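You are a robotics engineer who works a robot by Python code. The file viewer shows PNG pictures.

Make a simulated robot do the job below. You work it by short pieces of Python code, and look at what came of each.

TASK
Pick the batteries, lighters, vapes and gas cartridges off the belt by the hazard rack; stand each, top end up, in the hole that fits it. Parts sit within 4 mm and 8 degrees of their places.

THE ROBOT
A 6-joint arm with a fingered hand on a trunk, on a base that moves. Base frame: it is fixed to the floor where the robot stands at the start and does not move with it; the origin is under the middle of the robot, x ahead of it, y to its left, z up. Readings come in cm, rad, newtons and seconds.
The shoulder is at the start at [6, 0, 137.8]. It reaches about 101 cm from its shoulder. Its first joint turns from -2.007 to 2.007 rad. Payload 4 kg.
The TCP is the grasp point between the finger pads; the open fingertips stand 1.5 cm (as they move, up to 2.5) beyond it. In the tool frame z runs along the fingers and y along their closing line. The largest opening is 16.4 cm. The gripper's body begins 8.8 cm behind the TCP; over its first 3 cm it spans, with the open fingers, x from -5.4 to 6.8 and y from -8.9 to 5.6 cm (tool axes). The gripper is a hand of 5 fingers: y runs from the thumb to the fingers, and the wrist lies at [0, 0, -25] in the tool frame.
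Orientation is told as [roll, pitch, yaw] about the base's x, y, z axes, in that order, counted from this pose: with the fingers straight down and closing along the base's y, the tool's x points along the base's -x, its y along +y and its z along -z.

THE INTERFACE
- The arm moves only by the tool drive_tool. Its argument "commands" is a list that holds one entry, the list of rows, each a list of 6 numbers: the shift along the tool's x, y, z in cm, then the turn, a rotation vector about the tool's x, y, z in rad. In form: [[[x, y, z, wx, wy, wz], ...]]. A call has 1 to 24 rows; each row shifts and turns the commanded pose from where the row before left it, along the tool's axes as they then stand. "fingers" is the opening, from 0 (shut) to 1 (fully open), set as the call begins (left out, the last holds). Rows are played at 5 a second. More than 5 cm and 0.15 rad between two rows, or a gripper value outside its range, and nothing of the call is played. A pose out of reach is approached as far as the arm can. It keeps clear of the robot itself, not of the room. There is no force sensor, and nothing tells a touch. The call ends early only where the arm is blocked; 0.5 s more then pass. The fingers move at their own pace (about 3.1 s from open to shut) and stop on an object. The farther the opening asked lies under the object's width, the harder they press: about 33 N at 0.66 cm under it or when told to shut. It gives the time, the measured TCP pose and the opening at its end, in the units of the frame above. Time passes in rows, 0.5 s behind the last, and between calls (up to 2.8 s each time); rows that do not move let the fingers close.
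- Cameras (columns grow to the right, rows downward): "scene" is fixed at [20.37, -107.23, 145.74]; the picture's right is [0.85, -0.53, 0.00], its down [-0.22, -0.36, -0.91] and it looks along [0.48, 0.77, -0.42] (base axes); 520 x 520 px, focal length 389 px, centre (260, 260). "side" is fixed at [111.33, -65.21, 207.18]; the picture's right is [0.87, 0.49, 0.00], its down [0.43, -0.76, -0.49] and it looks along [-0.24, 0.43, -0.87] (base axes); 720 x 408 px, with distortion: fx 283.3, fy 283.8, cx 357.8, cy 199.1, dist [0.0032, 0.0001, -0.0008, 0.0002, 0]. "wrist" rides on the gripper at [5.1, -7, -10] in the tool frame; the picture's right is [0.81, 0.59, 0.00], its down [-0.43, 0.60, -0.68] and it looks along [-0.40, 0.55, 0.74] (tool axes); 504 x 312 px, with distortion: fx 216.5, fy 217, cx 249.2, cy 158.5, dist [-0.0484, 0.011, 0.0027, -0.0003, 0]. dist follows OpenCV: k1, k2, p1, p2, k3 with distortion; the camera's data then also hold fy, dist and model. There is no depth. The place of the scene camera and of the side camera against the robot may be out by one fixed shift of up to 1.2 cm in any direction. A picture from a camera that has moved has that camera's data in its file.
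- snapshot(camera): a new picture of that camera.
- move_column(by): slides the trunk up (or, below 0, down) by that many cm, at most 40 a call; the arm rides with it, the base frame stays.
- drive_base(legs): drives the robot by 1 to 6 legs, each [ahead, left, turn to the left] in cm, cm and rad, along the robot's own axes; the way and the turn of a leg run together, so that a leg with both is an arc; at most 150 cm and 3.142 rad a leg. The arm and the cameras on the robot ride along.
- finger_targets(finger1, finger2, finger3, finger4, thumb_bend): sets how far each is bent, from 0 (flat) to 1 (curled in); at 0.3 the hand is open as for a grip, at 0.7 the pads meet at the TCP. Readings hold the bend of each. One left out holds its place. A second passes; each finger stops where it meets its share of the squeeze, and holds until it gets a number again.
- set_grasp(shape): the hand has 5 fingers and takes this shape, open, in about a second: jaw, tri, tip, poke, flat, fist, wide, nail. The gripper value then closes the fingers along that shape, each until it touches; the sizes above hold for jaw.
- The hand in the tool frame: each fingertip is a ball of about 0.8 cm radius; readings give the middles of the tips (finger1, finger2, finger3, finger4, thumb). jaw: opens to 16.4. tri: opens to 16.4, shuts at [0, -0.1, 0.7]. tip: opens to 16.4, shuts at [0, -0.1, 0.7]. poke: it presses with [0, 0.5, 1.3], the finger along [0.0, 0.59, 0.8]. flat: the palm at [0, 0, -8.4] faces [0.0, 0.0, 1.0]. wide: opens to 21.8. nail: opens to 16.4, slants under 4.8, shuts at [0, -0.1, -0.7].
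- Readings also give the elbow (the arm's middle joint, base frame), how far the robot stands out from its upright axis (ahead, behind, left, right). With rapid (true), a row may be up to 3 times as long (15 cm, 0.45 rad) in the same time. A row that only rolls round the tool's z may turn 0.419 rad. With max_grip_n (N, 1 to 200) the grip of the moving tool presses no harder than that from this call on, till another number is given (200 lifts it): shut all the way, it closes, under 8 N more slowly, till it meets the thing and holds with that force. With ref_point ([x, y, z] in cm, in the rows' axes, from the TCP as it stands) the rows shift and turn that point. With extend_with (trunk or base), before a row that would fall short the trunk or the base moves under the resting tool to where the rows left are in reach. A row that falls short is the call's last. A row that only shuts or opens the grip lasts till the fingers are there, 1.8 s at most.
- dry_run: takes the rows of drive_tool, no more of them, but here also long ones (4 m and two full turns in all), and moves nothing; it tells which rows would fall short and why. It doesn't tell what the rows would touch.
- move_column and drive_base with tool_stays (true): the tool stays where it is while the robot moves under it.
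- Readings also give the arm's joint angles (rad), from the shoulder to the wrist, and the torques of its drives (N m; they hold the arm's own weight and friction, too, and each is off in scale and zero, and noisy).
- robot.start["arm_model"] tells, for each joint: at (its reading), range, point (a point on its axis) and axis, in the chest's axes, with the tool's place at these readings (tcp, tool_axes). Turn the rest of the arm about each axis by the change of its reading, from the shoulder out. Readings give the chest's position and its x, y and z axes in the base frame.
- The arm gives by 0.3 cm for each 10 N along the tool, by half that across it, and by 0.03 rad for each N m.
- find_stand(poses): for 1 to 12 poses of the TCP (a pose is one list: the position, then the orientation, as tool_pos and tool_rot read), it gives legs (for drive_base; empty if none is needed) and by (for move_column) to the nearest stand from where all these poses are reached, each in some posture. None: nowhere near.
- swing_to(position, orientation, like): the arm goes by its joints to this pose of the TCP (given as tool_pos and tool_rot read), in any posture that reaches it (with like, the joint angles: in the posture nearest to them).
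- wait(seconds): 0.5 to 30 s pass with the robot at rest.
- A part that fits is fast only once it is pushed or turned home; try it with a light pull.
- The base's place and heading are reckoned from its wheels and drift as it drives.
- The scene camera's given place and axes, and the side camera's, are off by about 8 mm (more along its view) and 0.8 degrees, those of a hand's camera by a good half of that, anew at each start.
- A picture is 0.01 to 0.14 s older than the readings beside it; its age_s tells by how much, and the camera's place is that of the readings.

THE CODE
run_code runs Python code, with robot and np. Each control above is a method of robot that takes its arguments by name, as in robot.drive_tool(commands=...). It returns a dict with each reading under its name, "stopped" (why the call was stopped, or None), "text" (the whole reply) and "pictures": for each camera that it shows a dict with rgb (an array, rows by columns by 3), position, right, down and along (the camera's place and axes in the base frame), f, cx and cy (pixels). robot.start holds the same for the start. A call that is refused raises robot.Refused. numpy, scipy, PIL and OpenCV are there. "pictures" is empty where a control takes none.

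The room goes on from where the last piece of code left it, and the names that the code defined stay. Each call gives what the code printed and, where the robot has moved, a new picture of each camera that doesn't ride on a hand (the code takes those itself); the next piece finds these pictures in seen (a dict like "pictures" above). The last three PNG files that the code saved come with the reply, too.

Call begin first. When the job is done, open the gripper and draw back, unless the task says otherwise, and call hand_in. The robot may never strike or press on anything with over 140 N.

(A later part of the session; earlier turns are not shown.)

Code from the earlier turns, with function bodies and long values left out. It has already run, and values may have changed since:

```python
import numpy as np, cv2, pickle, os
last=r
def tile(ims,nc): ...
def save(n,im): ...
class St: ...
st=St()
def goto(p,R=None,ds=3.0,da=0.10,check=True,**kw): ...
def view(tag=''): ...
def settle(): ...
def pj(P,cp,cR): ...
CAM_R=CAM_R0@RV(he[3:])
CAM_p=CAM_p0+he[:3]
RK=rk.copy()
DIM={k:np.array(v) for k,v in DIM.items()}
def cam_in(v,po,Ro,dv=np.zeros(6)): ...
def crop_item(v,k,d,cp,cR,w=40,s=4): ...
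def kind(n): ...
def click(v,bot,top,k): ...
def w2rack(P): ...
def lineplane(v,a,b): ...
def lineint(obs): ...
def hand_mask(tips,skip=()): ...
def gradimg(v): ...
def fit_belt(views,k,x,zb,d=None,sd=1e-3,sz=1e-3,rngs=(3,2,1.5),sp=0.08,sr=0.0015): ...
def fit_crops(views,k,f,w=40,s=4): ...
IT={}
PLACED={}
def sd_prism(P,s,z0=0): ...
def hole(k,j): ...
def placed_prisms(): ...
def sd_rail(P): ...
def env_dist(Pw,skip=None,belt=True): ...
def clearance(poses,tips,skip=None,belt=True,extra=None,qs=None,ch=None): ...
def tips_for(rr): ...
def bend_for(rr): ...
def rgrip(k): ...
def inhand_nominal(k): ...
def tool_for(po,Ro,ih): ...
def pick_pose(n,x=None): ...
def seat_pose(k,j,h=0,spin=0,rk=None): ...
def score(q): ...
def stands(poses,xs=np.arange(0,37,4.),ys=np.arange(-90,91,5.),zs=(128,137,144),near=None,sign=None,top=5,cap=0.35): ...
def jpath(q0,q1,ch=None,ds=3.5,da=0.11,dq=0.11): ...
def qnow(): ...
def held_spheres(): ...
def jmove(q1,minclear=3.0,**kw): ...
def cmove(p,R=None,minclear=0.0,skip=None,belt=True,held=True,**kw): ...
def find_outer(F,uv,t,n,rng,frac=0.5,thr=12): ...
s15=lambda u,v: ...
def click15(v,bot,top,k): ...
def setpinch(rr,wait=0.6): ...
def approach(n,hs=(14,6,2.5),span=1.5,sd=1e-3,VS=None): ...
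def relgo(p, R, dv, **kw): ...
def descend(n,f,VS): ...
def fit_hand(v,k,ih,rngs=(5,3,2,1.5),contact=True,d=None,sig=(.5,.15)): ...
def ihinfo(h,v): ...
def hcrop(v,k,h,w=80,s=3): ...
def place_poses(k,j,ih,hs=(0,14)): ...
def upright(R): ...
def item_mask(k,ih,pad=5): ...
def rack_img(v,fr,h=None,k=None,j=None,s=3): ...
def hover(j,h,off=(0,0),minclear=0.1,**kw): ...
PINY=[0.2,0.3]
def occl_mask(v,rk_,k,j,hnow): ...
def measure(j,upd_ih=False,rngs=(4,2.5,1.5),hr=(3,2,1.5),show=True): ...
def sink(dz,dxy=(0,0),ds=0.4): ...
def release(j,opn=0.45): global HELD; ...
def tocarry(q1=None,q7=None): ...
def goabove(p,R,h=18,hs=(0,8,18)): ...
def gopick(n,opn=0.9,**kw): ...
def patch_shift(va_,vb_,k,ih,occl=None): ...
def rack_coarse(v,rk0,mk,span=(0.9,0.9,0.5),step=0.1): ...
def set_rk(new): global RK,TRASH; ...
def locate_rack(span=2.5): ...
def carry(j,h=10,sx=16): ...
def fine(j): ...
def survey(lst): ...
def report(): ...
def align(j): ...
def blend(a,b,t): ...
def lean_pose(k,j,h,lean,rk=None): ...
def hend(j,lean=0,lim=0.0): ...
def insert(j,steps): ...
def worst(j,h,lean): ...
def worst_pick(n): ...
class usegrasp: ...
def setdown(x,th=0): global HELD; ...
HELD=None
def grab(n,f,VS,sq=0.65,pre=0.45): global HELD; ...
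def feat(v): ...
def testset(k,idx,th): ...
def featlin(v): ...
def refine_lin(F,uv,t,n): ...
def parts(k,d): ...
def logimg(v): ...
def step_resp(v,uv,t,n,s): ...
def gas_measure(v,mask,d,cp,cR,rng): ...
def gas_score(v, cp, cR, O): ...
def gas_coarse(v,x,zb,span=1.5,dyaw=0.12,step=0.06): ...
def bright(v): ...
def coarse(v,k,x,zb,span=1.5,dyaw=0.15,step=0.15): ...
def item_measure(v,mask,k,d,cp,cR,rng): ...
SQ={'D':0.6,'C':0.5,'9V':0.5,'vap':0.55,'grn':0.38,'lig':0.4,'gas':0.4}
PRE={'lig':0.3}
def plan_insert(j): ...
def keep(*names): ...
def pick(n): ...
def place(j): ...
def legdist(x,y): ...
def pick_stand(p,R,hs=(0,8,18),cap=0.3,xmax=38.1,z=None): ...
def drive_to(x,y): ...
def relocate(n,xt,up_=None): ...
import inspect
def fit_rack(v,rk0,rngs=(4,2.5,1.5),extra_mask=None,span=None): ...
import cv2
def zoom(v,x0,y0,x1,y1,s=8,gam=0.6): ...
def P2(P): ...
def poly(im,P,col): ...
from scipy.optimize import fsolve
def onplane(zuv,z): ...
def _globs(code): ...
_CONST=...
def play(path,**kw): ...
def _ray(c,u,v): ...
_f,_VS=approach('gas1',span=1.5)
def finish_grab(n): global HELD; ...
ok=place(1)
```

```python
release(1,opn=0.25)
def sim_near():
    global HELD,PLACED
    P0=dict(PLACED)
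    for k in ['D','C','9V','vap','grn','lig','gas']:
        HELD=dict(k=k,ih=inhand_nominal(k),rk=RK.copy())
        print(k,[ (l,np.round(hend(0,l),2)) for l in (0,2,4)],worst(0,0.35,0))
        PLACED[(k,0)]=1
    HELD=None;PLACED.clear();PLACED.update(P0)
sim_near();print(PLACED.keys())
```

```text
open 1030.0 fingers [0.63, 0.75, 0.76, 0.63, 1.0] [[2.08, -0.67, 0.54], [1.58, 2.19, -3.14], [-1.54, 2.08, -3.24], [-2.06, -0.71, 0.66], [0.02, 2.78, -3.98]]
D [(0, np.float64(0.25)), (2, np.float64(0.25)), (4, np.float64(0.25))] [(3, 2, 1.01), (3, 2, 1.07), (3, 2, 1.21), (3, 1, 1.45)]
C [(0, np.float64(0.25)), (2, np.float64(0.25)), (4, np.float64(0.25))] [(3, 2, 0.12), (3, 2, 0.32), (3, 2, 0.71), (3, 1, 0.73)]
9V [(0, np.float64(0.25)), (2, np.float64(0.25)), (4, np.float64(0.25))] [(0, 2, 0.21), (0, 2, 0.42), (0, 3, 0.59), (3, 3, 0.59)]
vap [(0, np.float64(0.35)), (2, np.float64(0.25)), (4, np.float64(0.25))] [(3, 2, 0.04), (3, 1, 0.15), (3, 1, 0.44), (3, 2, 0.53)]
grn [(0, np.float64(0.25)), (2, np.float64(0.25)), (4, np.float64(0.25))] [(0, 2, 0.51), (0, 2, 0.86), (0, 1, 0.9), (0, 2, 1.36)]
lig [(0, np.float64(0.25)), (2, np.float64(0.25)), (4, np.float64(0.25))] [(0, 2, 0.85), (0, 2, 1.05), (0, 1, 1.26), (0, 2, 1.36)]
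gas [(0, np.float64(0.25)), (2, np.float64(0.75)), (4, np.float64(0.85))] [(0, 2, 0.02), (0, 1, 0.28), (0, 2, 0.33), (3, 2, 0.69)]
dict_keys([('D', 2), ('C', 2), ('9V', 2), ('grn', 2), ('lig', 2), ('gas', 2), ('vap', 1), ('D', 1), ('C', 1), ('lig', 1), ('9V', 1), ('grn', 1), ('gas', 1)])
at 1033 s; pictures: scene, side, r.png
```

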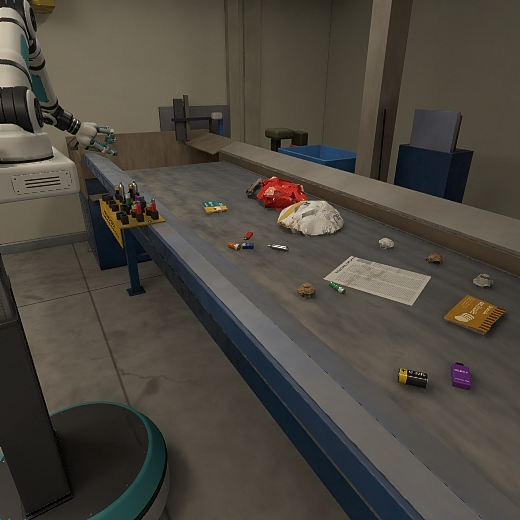

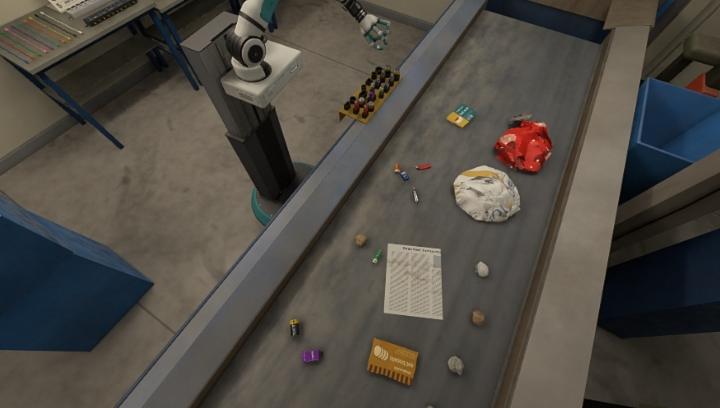

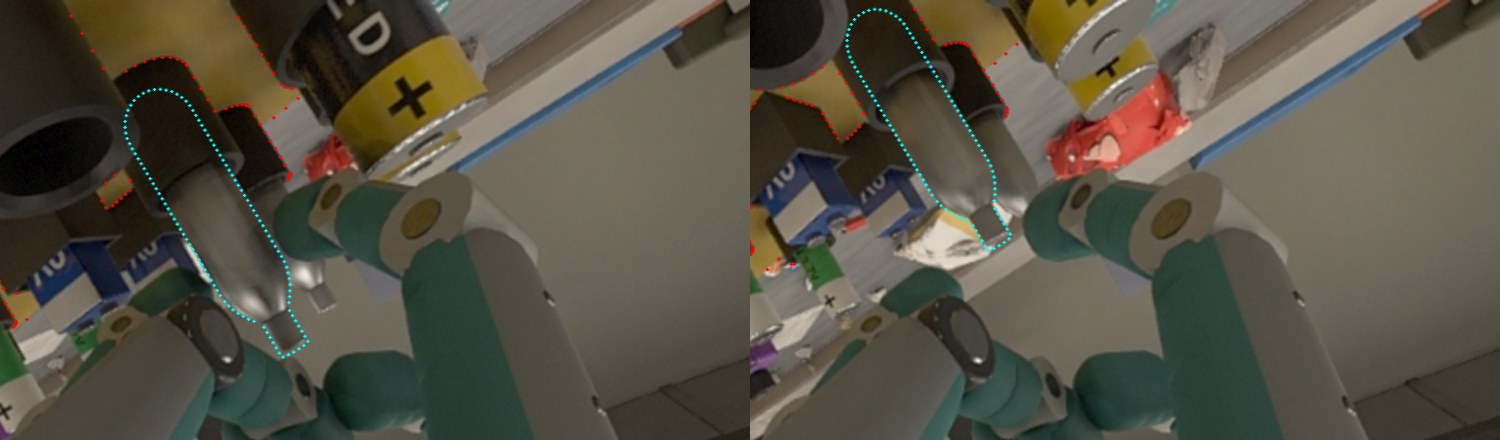

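```python
def sim_near(order):
    global HELD
    P0=dict(PLACED)
    for k in order:
        HELD=dict(k=k,ih=inhand_nominal(k),rk=RK.copy())
        print(k,[ (l,float(np.round(hend(0,l),2))) for l in (0,2,4)],worst(0,0.35,0)[:2],worst(0,0.7,0)[:2])
        PLACED[(k,0)]=1
    HELD=None;PLACED.clear();PLACED.update(P0);print()
sim_near(['vap','D','C','9V','grn','lig','gas'])
sim_near(['C','vap','9V','gas','D','grn','lig'])
report()
```

```text
vap [(0, 0.25), (2, 0.25), (4, 0.25)] [(3, 3, 1.6), (0, 3, 1.6)] [(3, 3, 1.94), (0, 3, 1.94)]
D [(0, 0.25), (2, 0.25), (4, 0.25)] [(3, 2, 1.01), (3, 2, 1.07)] [(3, 2, 1.35), (3, 2, 1.39)]
C [(0, 0.25), (2, 0.25), (4, 0.25)] [(3, 2, 0.12), (3, 2, 0.32)] [(3, 2, 0.45), (3, 2, 0.6)]
9V [(0, 0.25), (2, 0.25), (4, 0.25)] [(0, 2, 0.21), (0, 2, 0.42)] [(0, 2, 0.44), (0, 2, 0.62)]
grn [(0, 0.25), (2, 0.25), (4, 0.25)] [(0, 2, 0.51), (0, 2, 0.86)] [(0, 2, 0.71), (0, 2, 1.02)]
lig [(0, 0.25), (2, 0.25), (4, 0.25)] [(0, 2, 0.85), (0, 2, 1.05)] [(0, 2, 1.07), (0, 2, 1.25)]
gas [(0, 0.25), (2, 0.75), (4, 0.85)] [(0, 2, 0.02), (0, 1, 0.28)] [(0, 2, 0.06), (0, 2, 0.36)]

C [(0, 0.25), (2, 0.25), (4, 0.25)] [(3, 2, 0.12), (3, 2, 0.32)] [(3, 2, 0.45), (3, 2, 0.6)]
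vap [(0, 0.35), (2, 0.25), (4, 0.25)] [(3, 2, 0.04), (3, 1, 0.15)] [(3, 2, 0.34), (3, 1, 0.5)]
9V [(0, 0.25), (2, 0.25), (4, 0.25)] [(0, 2, 0.21), (0, 2, 0.42)] [(0, 2, 0.44), (0, 2, 0.62)]
gas [(0, 0.25), (2, 0.25), (4, 0.25)] [(3, 2, 0.69), (3, 2, 0.96)] [(3, 2, 0.96), (3, 2, 1.19)]
D [(0, 0.25), (2, 9.0), (4, 9.0)] [(3, 2, 0.08), (3, 2, 0.34)] [(3, 2, 0.08), (3, 2, 0.34)]
grn [(0, 0.25), (2, 0.25), (4, 0.25)] [(0, 2, 0.51), (0, 2, 0.86)] [(0, 2, 0.71), (0, 2, 1.02)]
lig [(0, 0.25), (2, 0.25), (4, 0.25)] [(0, 2, 0.85), (0, 2, 1.05)] [(0, 2, 1.07), (0, 2, 1.25)]

C1 [89.3 17.9] -72.0 {'belt': 0.49, 'item': -0.58} (array([26.,  9.]), np.float64(0.37))
lig2 [101.5  25.9] -141.0 {'belt': 0.32, 'item': 0.19} (array([22., 24.]), np.float64(0.3))
9V1 [94.4 15.6] 142.0 {'belt': 0.4, 'item': -0.71} (array([16.,  9.]), np.float64(0.36))
gas3 [102.6   6.9] 121.0 {'belt': 0.54, 'item': 0.22} (array([26.,  9.]), np.float64(0.3))
grn2 [ 98.4 -30.1] -96.0 {'belt': 0.37} (array([38., -9.]), np.float64(0.34))
vap2 [ 90.6 -76.7] 33.0 {'belt': 0.44} (array([ 38., -42.]), np.float64(0.23))
D3 [ 80.3 -70.9] 125.0 {'belt': 0.8} (array([ 24., -57.]), np.float64(0.3))
at 1033 s; pictures: none, as the robot has not moved
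```

```python
pick('vap2')
```

```text
vap2 {'rail': 21.13, 'plate': 98.77, 'belt': 0.46, 'trash': 37.26, 'item': 5.27}
 stand [ 38.   -42.   137.86   0.  ] 0.23 [ 0.419  1.582  0.     0.828 -0.477  1.079 -0.685]
 h 14 x [ 90.971 -77.338] 33.0 zb 83.06 d [1.842 0.875 6.553] med 0.18 [46] dv [-0.    -0.    -0.018]
 h 6 x [ 91.038 -77.24 ] 32.9 zb 83.17 d [1.842 0.875 6.553] med 0.14 [47, 63] dv [-0.042 -0.038 -0.02 ]
 h 2.5 x [ 91.095 -77.233] 33.0 zb 83.14 d [1.842 0.875 6.553] med 0.16 [47, 65, 74] dv [-0.094 -0.015  0.034]
  {'belt': [(0, 3, 0.44), (3, 3, 0.44)]}
  err [ 0.03 -0.05 -0.84] x -0.06 zb 83.08
  err [-0.04  0.03  0.08] x 0.04 zb 83.1
  shut 0.55 [0.61, 0.75, 0.76, 0.61, 1.0] [ 2.4  -0.66  0.92] [-2.38 -0.57  0.86]
  tilt 28.8 side 2.1 spin -0.8 pinch in item [-0.05  0.02  5.27] bottom [-0.13 -5.22  3.44] med 0.17 n 73
  tilt 32.0 side 0.6 spin -1.6 pinch in item [-0.04  0.11  5.31] bottom [ 0.02 -4.92  3.66] med 0.25 n 73 [ 2.52 -0.45  0.84] [-2.45 -0.5   0.68]
at 1061 s; pictures: scene, side, c.png, w.png, g.png
```

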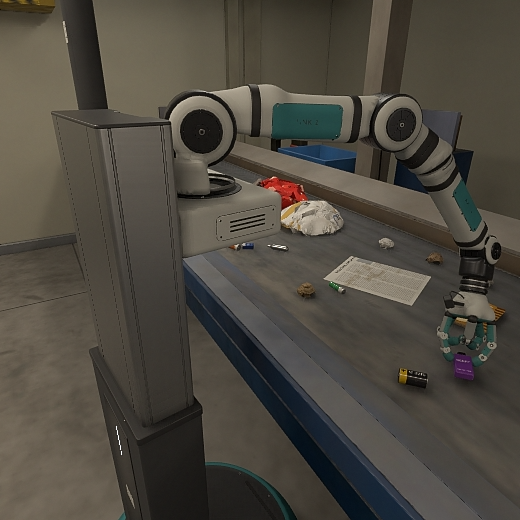

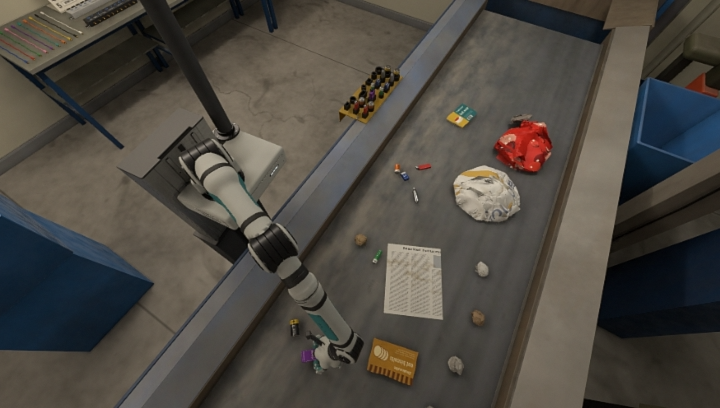

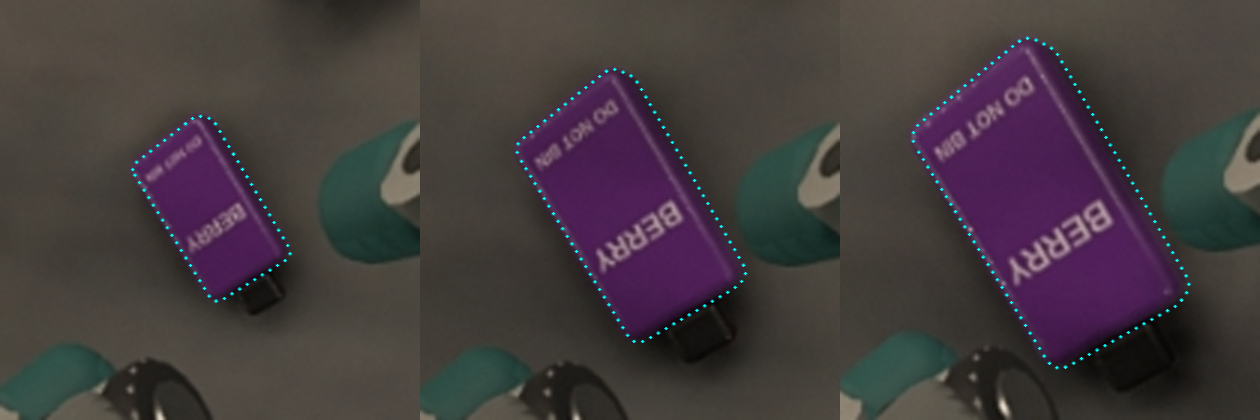

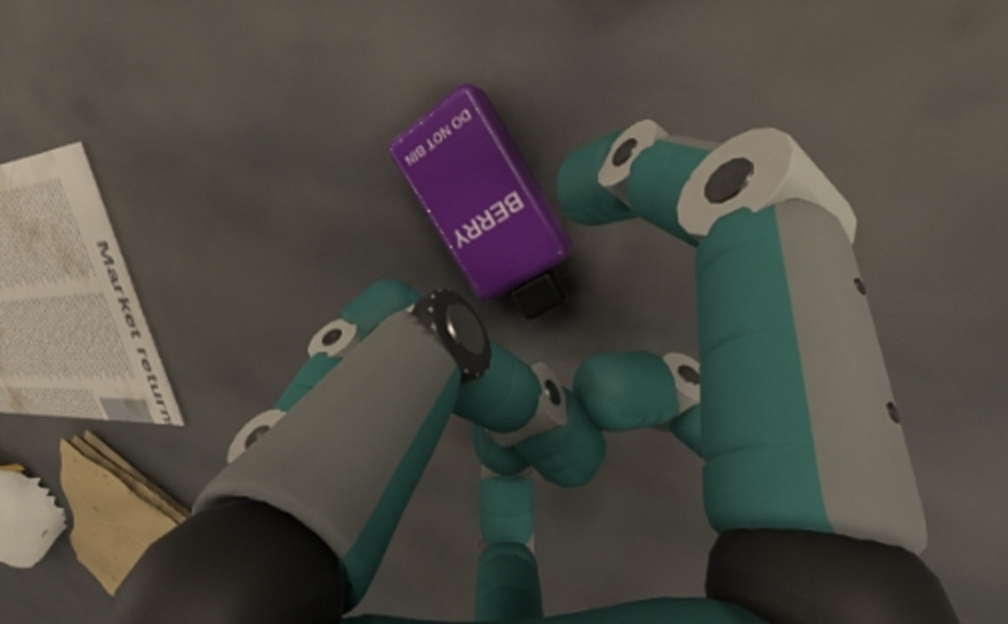

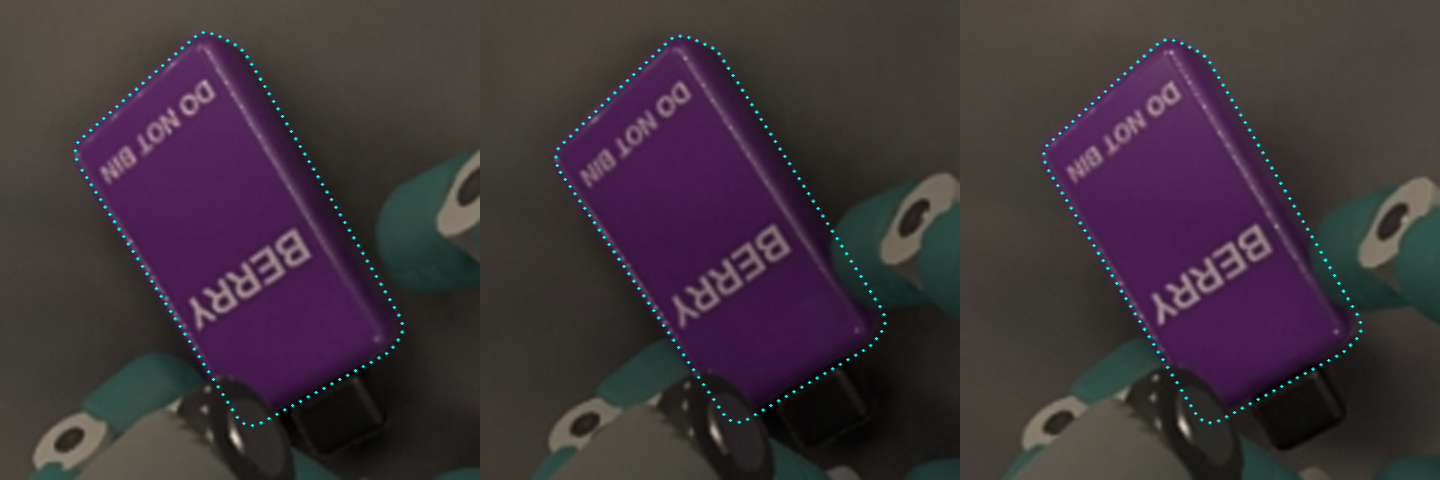

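```python
ok=place(0);print(ok)
```

```text
rack at [ 0.081 -0.456 -0.034  0.001 -0.001 -0.008] n 370 inl 0.94 sc 5.0
 carry {'rail': 14.22, 'plate': 12.78, 'belt': 93.0, 'sleeve': 9.9, 'placed': 6.71, 'trash': 52.2, 'item': 46.49} [-1.319  0.784  0.     1.702 -1.288  1.072  2.396]
  tilt 32.6 side 0.9 spin -0.4 pinch in item [-0.07  0.02  5.41] bottom [ 0.02 -5.03  3.69] med 0.12 n 77 sd [0.019 0.025 0.038 0.018 0.008] (0.76, 0, 0)
  e0 [0.11 0.09 5.71] slip [ 0.02 -0.03 -0.03] lean [-1.5  0.4] spin 2.6 | rack n 128 inl 0.98 sc 4.0 y [ 0.03 -0.01  0.12] | tilt 33.6 side 1.5 spin -3.7 pinch in item [-0.1  -0.04  5.39] bottom [-0.01 -4.99  3.71] med 0.21 n 74
  e0 [-0.08  0.03  3.9 ] slip [-0.07  0.03  0.1 ] lean [0.7 0.3] spin -3.2 | rack n 133 inl 0.97 sc 4.5 y [-0.01 -0.04 -0.21] | tilt 32.1 side 0.9 spin 1.1 pinch in item [-0.08  0.02  5.27] bottom [ 0.03 -4.93  3.58] med 0.15 n 74
  insert plan [(np.float64(0.25), 0), (np.float64(0.25), 2), (np.float64(0.25), 4), (np.float64(0.25), 5.5)] (0.35, 0) [(3, 3, 1.37), (0, 3, 1.44), (3, 2, 1.54), (0, 2, 1.59)]
  e0 [-0.09 -0.    2.88] slip [0.27 0.01 0.13] lean [-3.   0.4] spin 0.4 | rack n 135 inl 0.95 sc 4.7 y [-0.01  0.01  0.16] | tilt 35.4 side 1.3 spin -2.1 pinch in item [-0.15 -0.    5.47] bottom [ 0.03 -4.72  3.85] med 0.12 n 54
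  h 2.53 0 patch (0.94, 4, 4) tq -19.7 0.43
CHECK: may be caught
False
at 1086 s; pictures: scene, side, g.png, a.png, i.png
```

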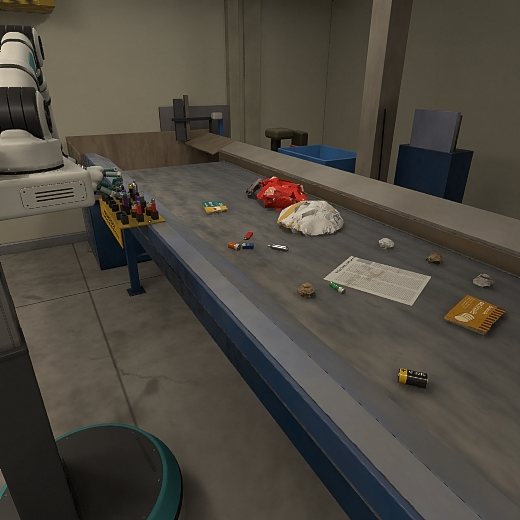

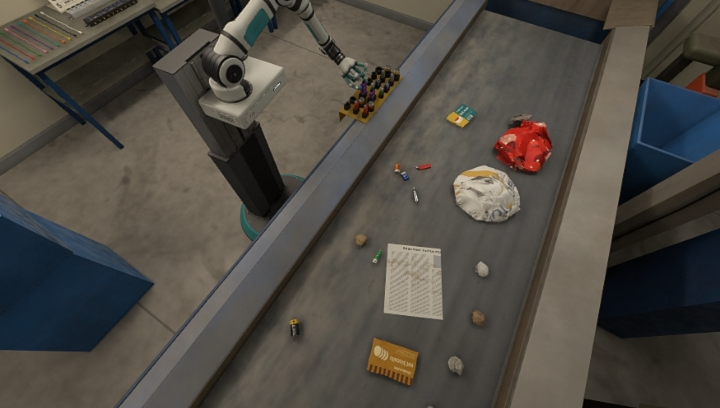

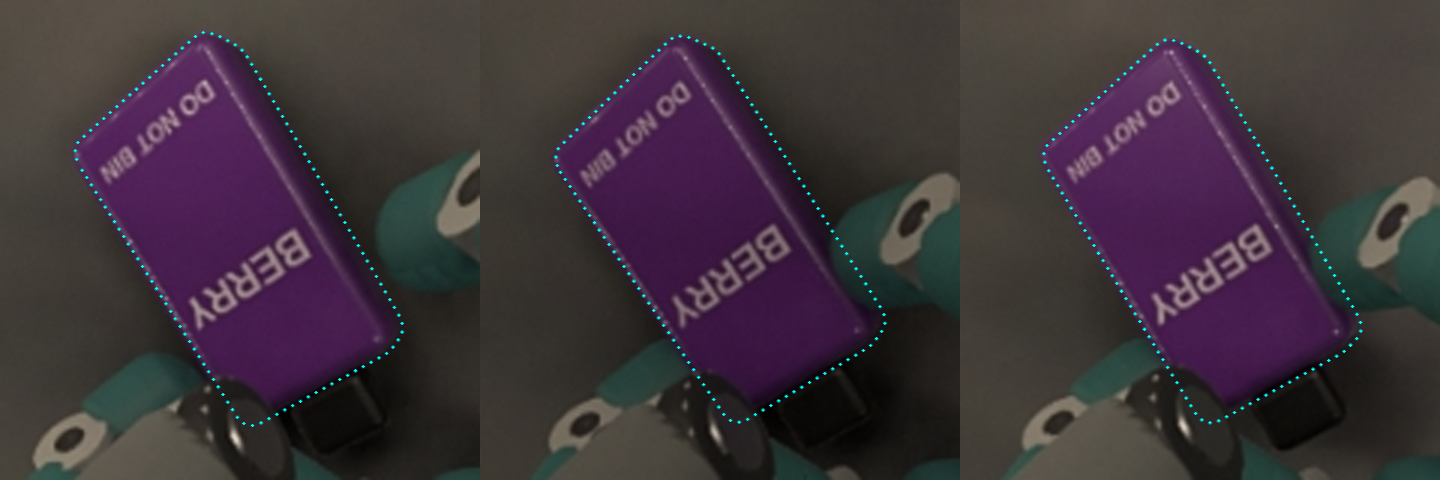

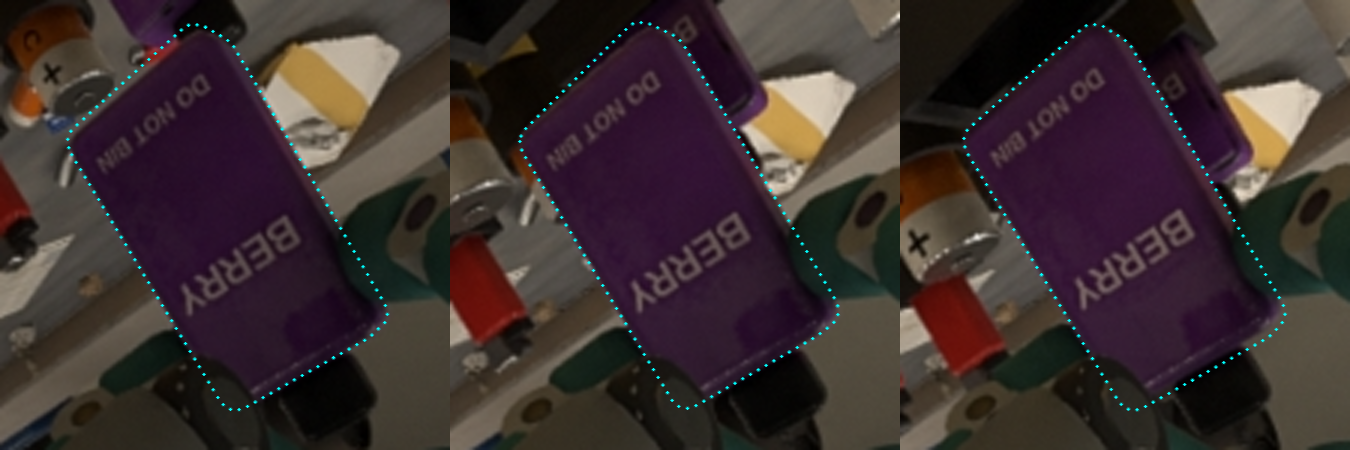

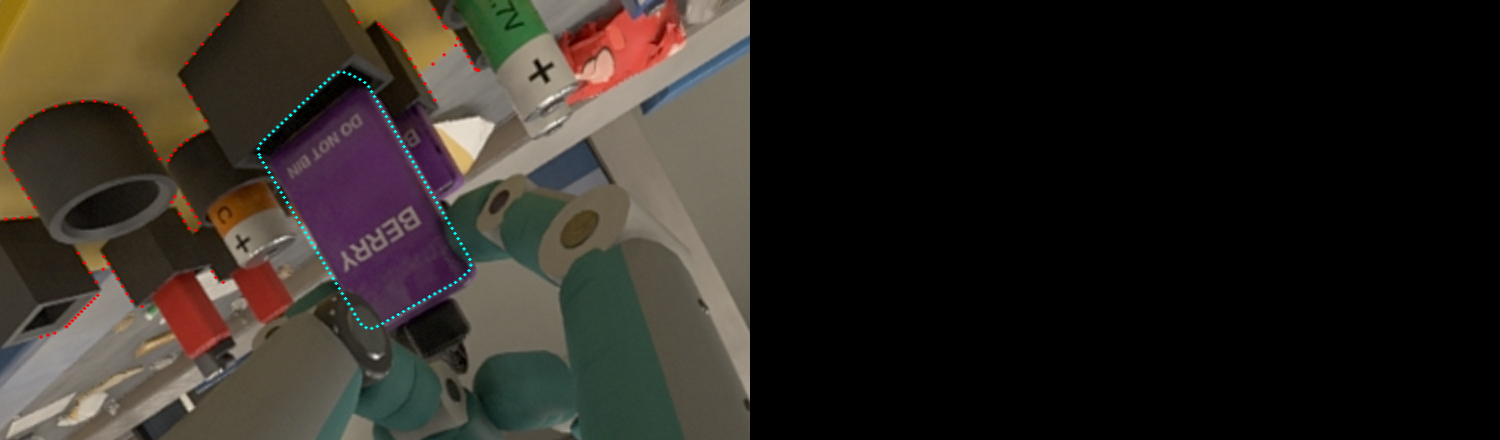

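```python
def rimzoom(v,k,j,rk,box=(150,10,330,130),s=8):
    ps,Rs=seat_pose(k,j,0,rk=rk);c_p,c_R=cam_in(v,ps,Rs)
    hh=hole(k,j);a,b,ht=hh[3],hh[4],hh[5]
    im=zoom(v,*box,s)
    def P2(P): return (pj(np.atleast_2d(np.array(P,float)),c_p,c_R)-box[:2]+0.5)*s-0.5
    for w,col in((0,(255,255,0)),(0.25,(0,255,0))):
        if hh[0]=='r': P=[[b-w,a-w,ht],[-b+w,a-w,ht],[-b+w,-a+w,ht],[b-w,-a+w,ht]]
        else: P=[[(a-w)*np.cos(t),(a-w)*np.sin(t),ht] for t in np.linspace(0,6.283,40)]
        cv2.polylines(im,[np.round(P2(P)).astype(np.int32)],True,col,1,cv2.LINE_AA)
    onpl=lambda uv,z:np.round(fsolve(lambda xy:(P2([xy[0],xy[1],z])[0]-np.array(uv)),[0,0]),2)
    return im,onpl
v_caught=HELD['m']['v'] if False else view('place')
_fr=fit_rack(v_caught,HELD['rk'],extra_mask=item_mask('vap',HELD['ih'],6));print(_fr['y'],_fr['n'],_fr['inl'])
goto(st.p+[0,0,1.2],ds=0.5);settle()
_im,_onpl=rimzoom(v_caught,'vap',0,_fr['rk']);save('z.png',_im);print(hole('vap',0),DIM['vap'])
```

```text
[-0.002 -0.003  0.004  0.     0.     0.   ] 135 0.9703703703703703
('r', np.float64(-2.7994407135732193), np.float64(-5.775198158831377), np.float64(1.390134715900559), np.float64(2.391868820228022), np.float64(3.1831004090900956), 2, 0) [1.842 0.875 6.553]
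at 1088 s; pictures: scene, side, z.png
```

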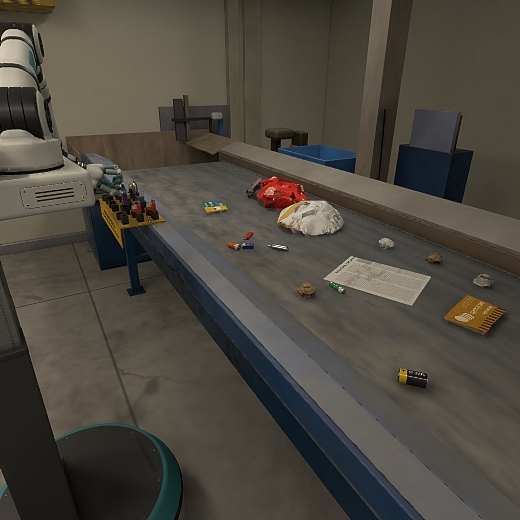

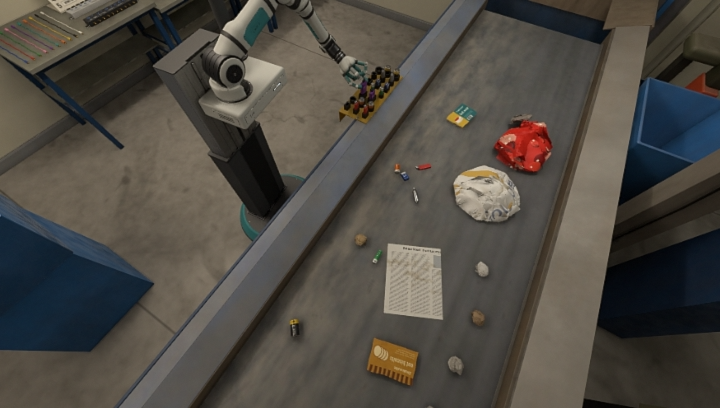

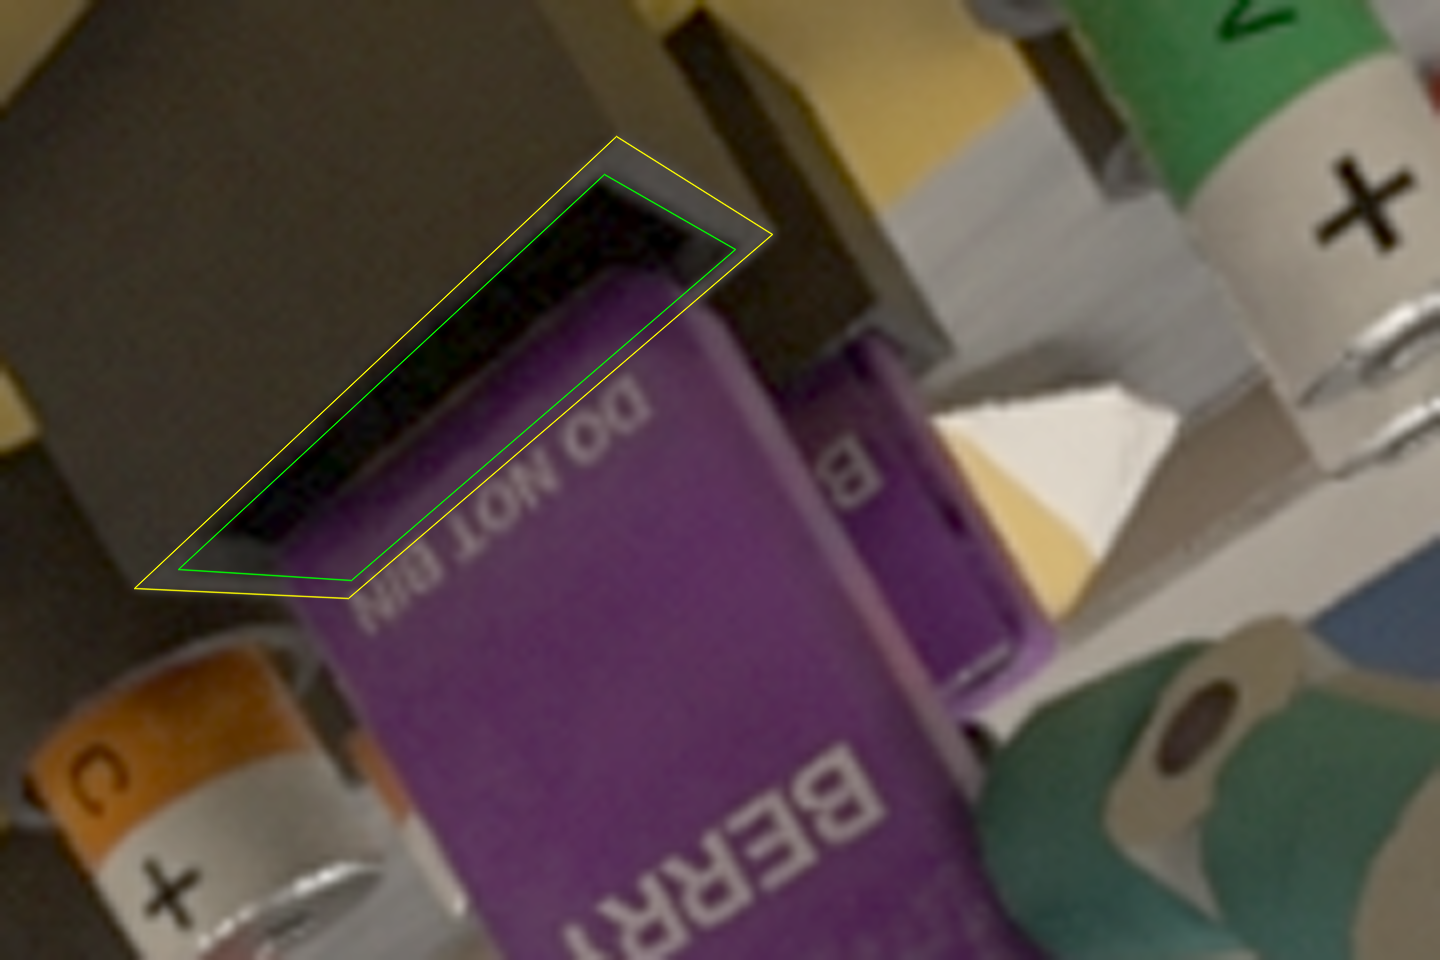

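```python
for _z in (3.18,3.3,3.4):
    print(_z,[_onpl(u,_z) for u in [(275,555),(350,478),(460,380),(600,272),(650,268)]])
print('hole',[_onpl(u,3.18) for u in [(228,533),(603,186),(690,240)]])
_m=measure(0,show=True)
print(HELD['ih'],PINY)
```

```text
3.18 [array([-1.9,  0.2]), array([-0.93,  0.32]), array([0.24, 0.3 ]), array([1.49, 0.1 ]), array([ 1.69, -0.41])]
3.3 [array([-1.75,  0.47]), array([-0.8 ,  0.58]), array([0.34, 0.57]), array([1.57, 0.37]), array([ 1.76, -0.12])]
3.4 [array([-1.62,  0.69]), array([-0.69,  0.8 ]), array([0.43, 0.79]), array([1.63, 0.59]), array([1.82, 0.11])]
hole [array([-1.69,  1.  ]), array([2.06, 1.02]), array([ 2.03, -0.49])]
  e0 [ 0.02 -0.04  3.71] slip [-0.06  0.06  0.05] lean [-0.3 -0.1] spin 4.9 | rack n 130 inl 0.92 sc 4.6 y [-0.03 -0.16 -0.05] | tilt 32.9 side 0.9 spin -6.6 pinch in item [-0.1  -0.04  5.38] bottom [ 0.07 -4.97  3.61] med 0.13 n 79
(array([ 0.009, -4.98 ,  3.689]), array([[ 0.999, -0.033,  0.018],
       [-0.033, -0.54 ,  0.841],
       [-0.018, -0.841, -0.541]])) [np.float64(-0.07687259903739432), 0.12]
at 1088 s; pictures: w.png
```

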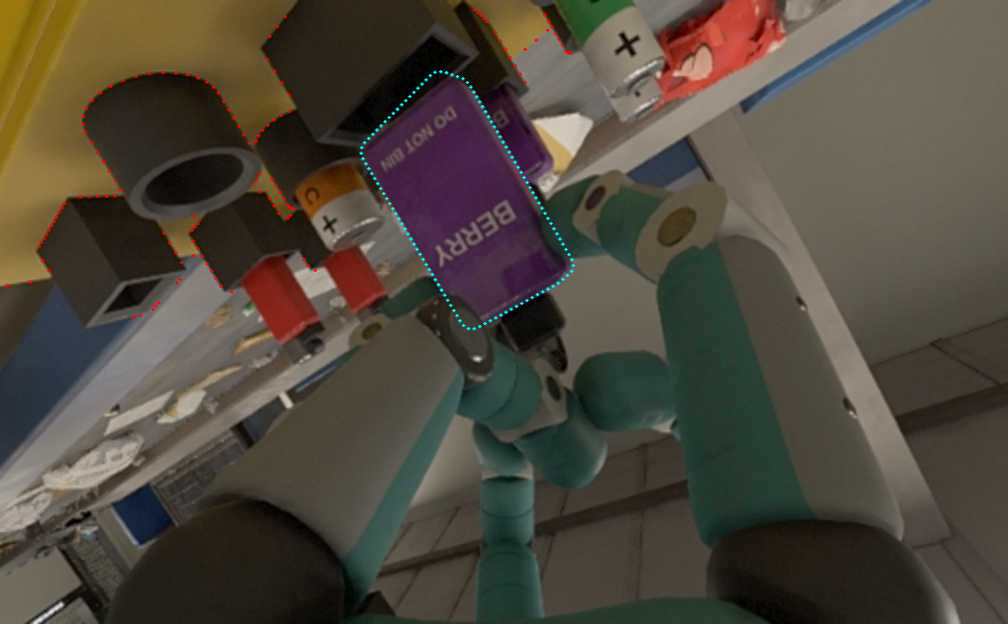

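```python
def nudge(j,dy,dx=0):
    p_,R_=HELD['ih'];HELD['ih']=(p_-R_[:,1]*dy-R_[:,0]*dx,R_)
    hover(j,hole(HELD['k'],j)[5]+0.6,ds=0.6)
    HELD['m']=measure(j,show=False)
nudge(0,0.32)
ok=insert(0,[(2.55,0),(1.5,0),(0.35,0)]);print(ok)
```

```text
e0 [ 0.02 -0.01  3.82] slip [-0.09  0.    0.12] lean [-2.4  0.3] spin -3.9 | rack n 132 inl 0.92 sc 4.7 y [0.01 0.09 0.18] | tilt 35.3 side 1.3 spin 1.9 pinch in item [-0.09  0.02  5.32] bottom [ 0.02 -4.75  3.82] med 0.26 n 79
  e0 [-0.25  0.07  2.73] slip [-0.23  0.04  0.09] lean [ 0.4 -0.5] spin 0.2 | rack n 137 inl 0.95 sc 4.8 y [ 0.04 -0.06 -0.16] | tilt 32.4 side 0.6 spin -2.0 pinch in item [-0.11  0.04  5.52] bottom [ 0.06 -4.86  3.72] med 0.15 n 50
  h 2.55 0 patch (0.94, 1, 3) tq -20.25 0.53
CHECK: may be caught
False
at 1090 s; pictures: scene, side, i.png
```

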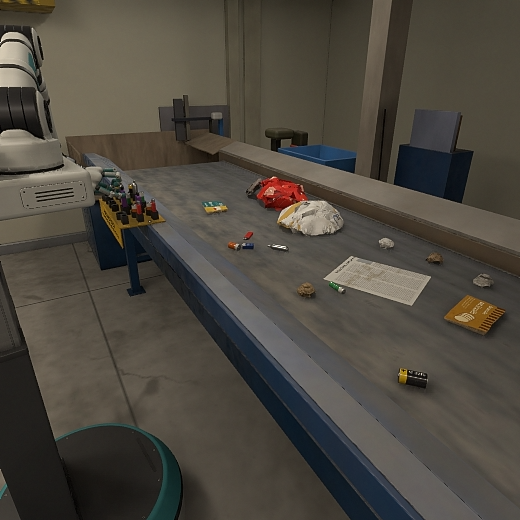

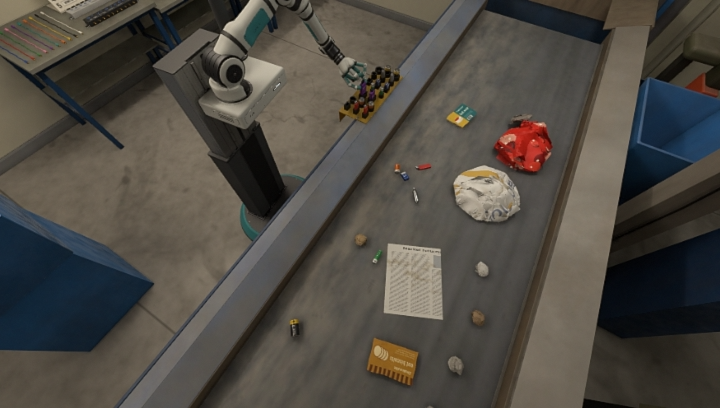

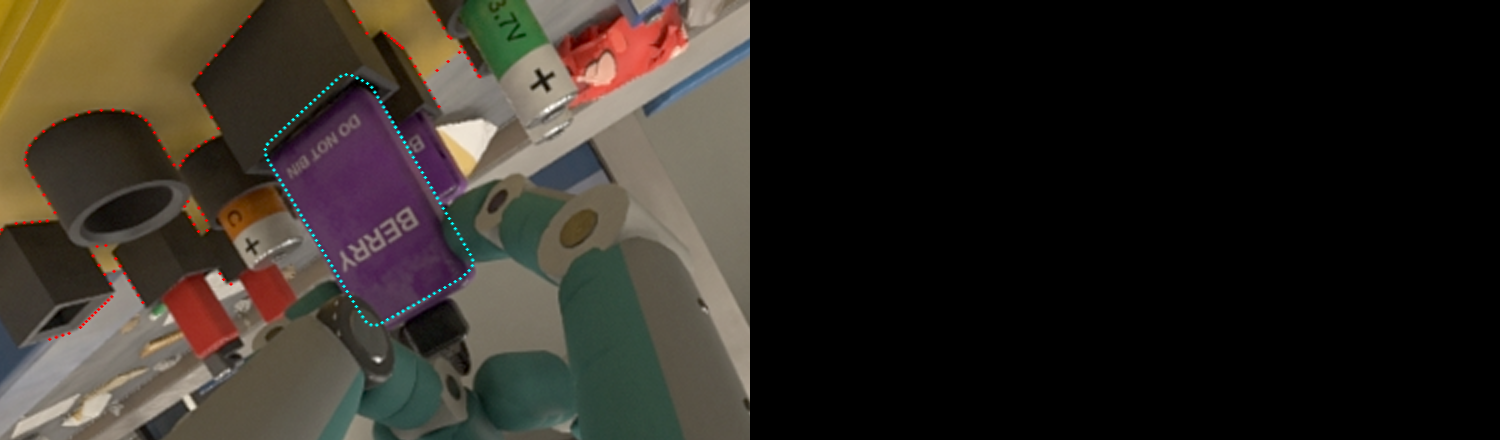

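```python
v_caught2=view('place')
_fr=fit_rack(v_caught2,HELD['rk'],extra_mask=item_mask('vap',HELD['ih'],6));print(_fr['y'],_fr['n'],_fr['inl'])
_im,_onpl=rimzoom(v_caught2,'vap',0,_fr['rk']);save('z.png',_im)
save('z2.png',zoom(v_caught2,150,10,330,130,8,0.45))
```

```text
[ 0.002 -0.005  0.     0.     0.     0.   ] 137 0.9416058394160584
at 1090 s; pictures: z.png, z2.png
```

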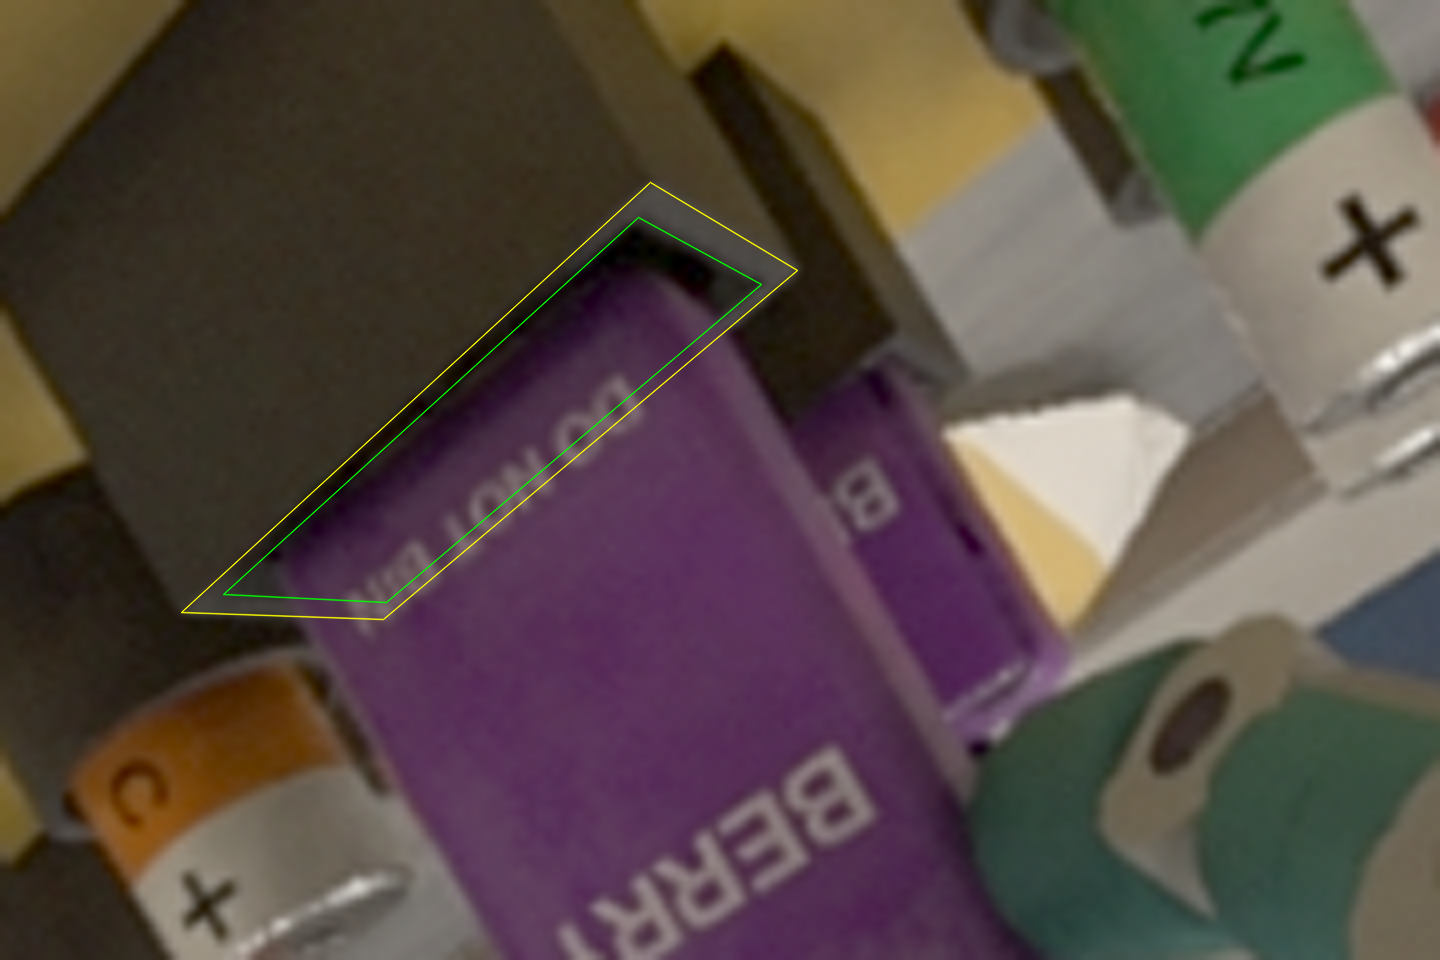

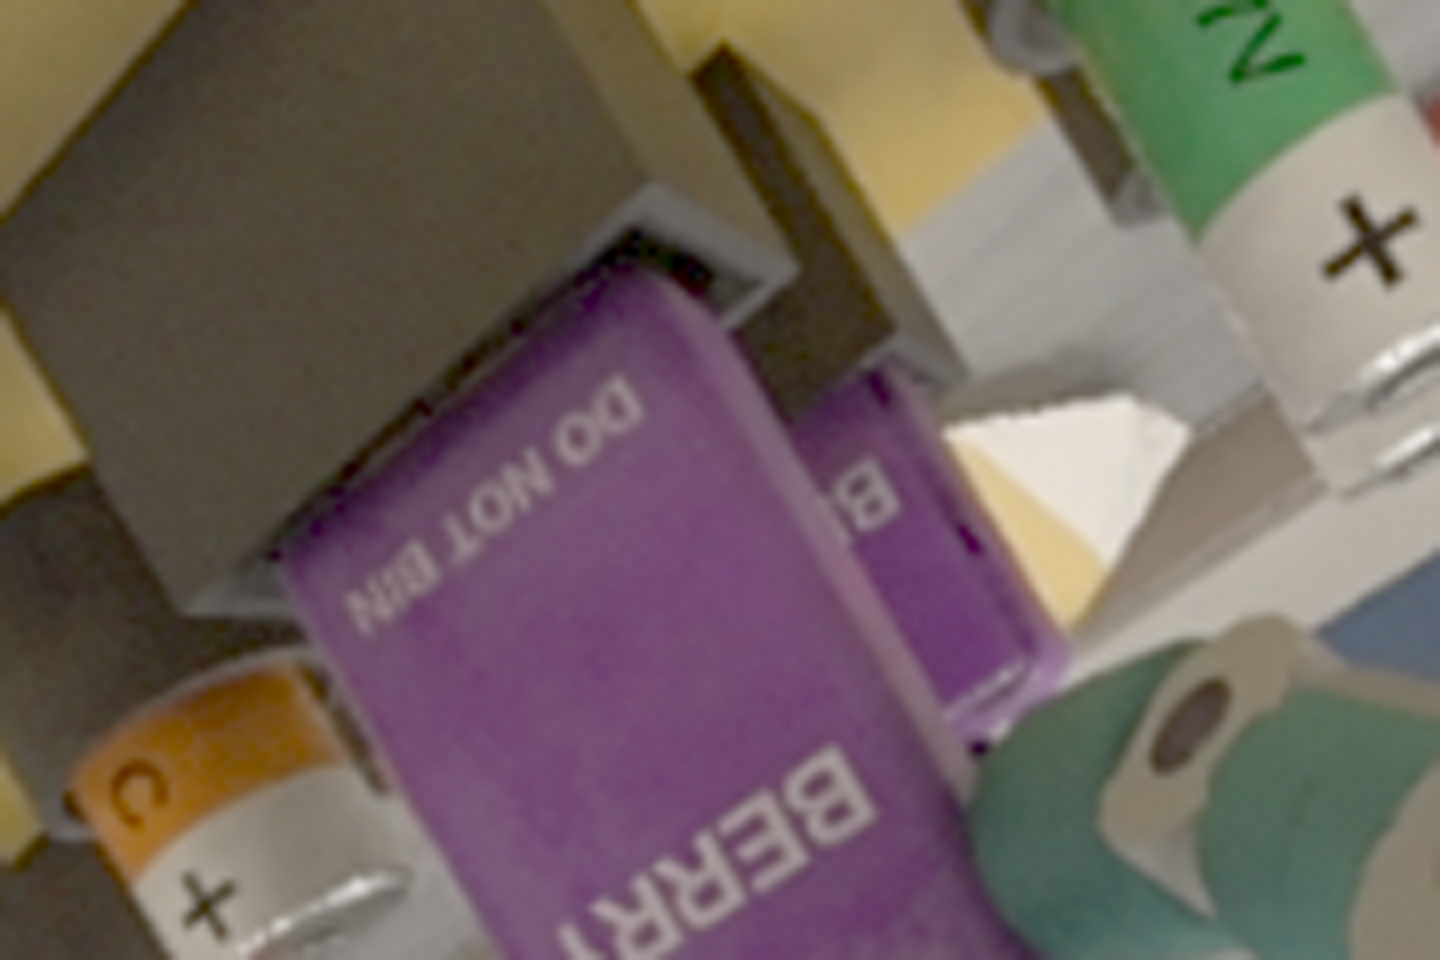

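```python
for _z in (2.85,2.95,3.05,3.18):
    print(_z,[_onpl(u,_z) for u in [(280,552),(350,478),(460,385),(600,272),(640,268),(680,288)]])
print('hole',[_onpl(u,3.18) for u in [(636,226),(715,272),(757,286)]],[_onpl(u,3.0) for u in [(715,272),(275,555)]])
print(last['joint torques'])
# side silhouettes at the rim plane
print([_onpl(u,3.18) for u in [(295,612),(722,325)]],[_onpl(u,3.5) for u in [(295,612),(722,325)]])
```

```text
2.85 [array([-2.01,  0.27]), array([-1.05,  0.4 ]), array([0.1 , 0.32]), array([1.45, 0.16]), array([ 1.61, -0.24]), array([ 1.61, -0.99])]
2.95 [array([-1.88,  0.49]), array([-0.95,  0.62]), array([0.19, 0.53]), array([1.51, 0.38]), array([ 1.67, -0.01]), array([ 1.67, -0.75])]
3.05 [array([-1.76,  0.71]), array([-0.84,  0.84]), array([0.28, 0.75]), array([1.57, 0.6 ]), array([1.73, 0.22]), array([ 1.73, -0.51])]
3.18 [array([-1.6,  1. ]), array([-0.7 ,  1.12]), array([0.39, 1.04]), array([1.65, 0.89]), array([1.81, 0.51]), array([ 1.81, -0.2 ])]
hole [array([2.08, 1.05]), array([ 2.05, -0.39]), array([ 2.11, -1.13])] [array([ 1.95, -0.83]), array([-1.86,  0.62])]
[0.46, -20.25, 0.38, -4.72, 0.07, 0.53, 0.16]
[array([-2.34, -0.01]), array([ 1.68, -1.28])] [array([-1.9 ,  0.75]), array([ 1.88, -0.44])]
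at 1090 s; pictures: none, as the robot has not moved
```

```python
def slide(j,dy,dx,h):
    p_,R_=HELD['ih'];HELD['ih']=(p_-R_[:,1]*dy-R_[:,0]*dx,R_)
    return insert(j,[(h,0)])
ok=slide(0,0.0,0.2,2.55);print(ok)
save('z2.png',zoom(view('place'),150,10,330,130,6,0.45))
```

```text
e0 [ 0.07 -0.06  2.42] slip [-0.48  0.16  0.1 ] lean [2.4 0.5] spin 0.3 | rack n 140 inl 0.96 sc 4.8 y [-0.11  0.13  0.02] | tilt 30.5 side 1.6 spin -2.2 pinch in item [-0.13  0.1   5.38] bottom [-0.03 -4.98  3.5 ] med 0.10 n 49
  h 2.55 0 patch (0.9, -2, -1) tq -22.26 1.21
True
at 1092 s; pictures: scene, side, i.png, z2.png
```

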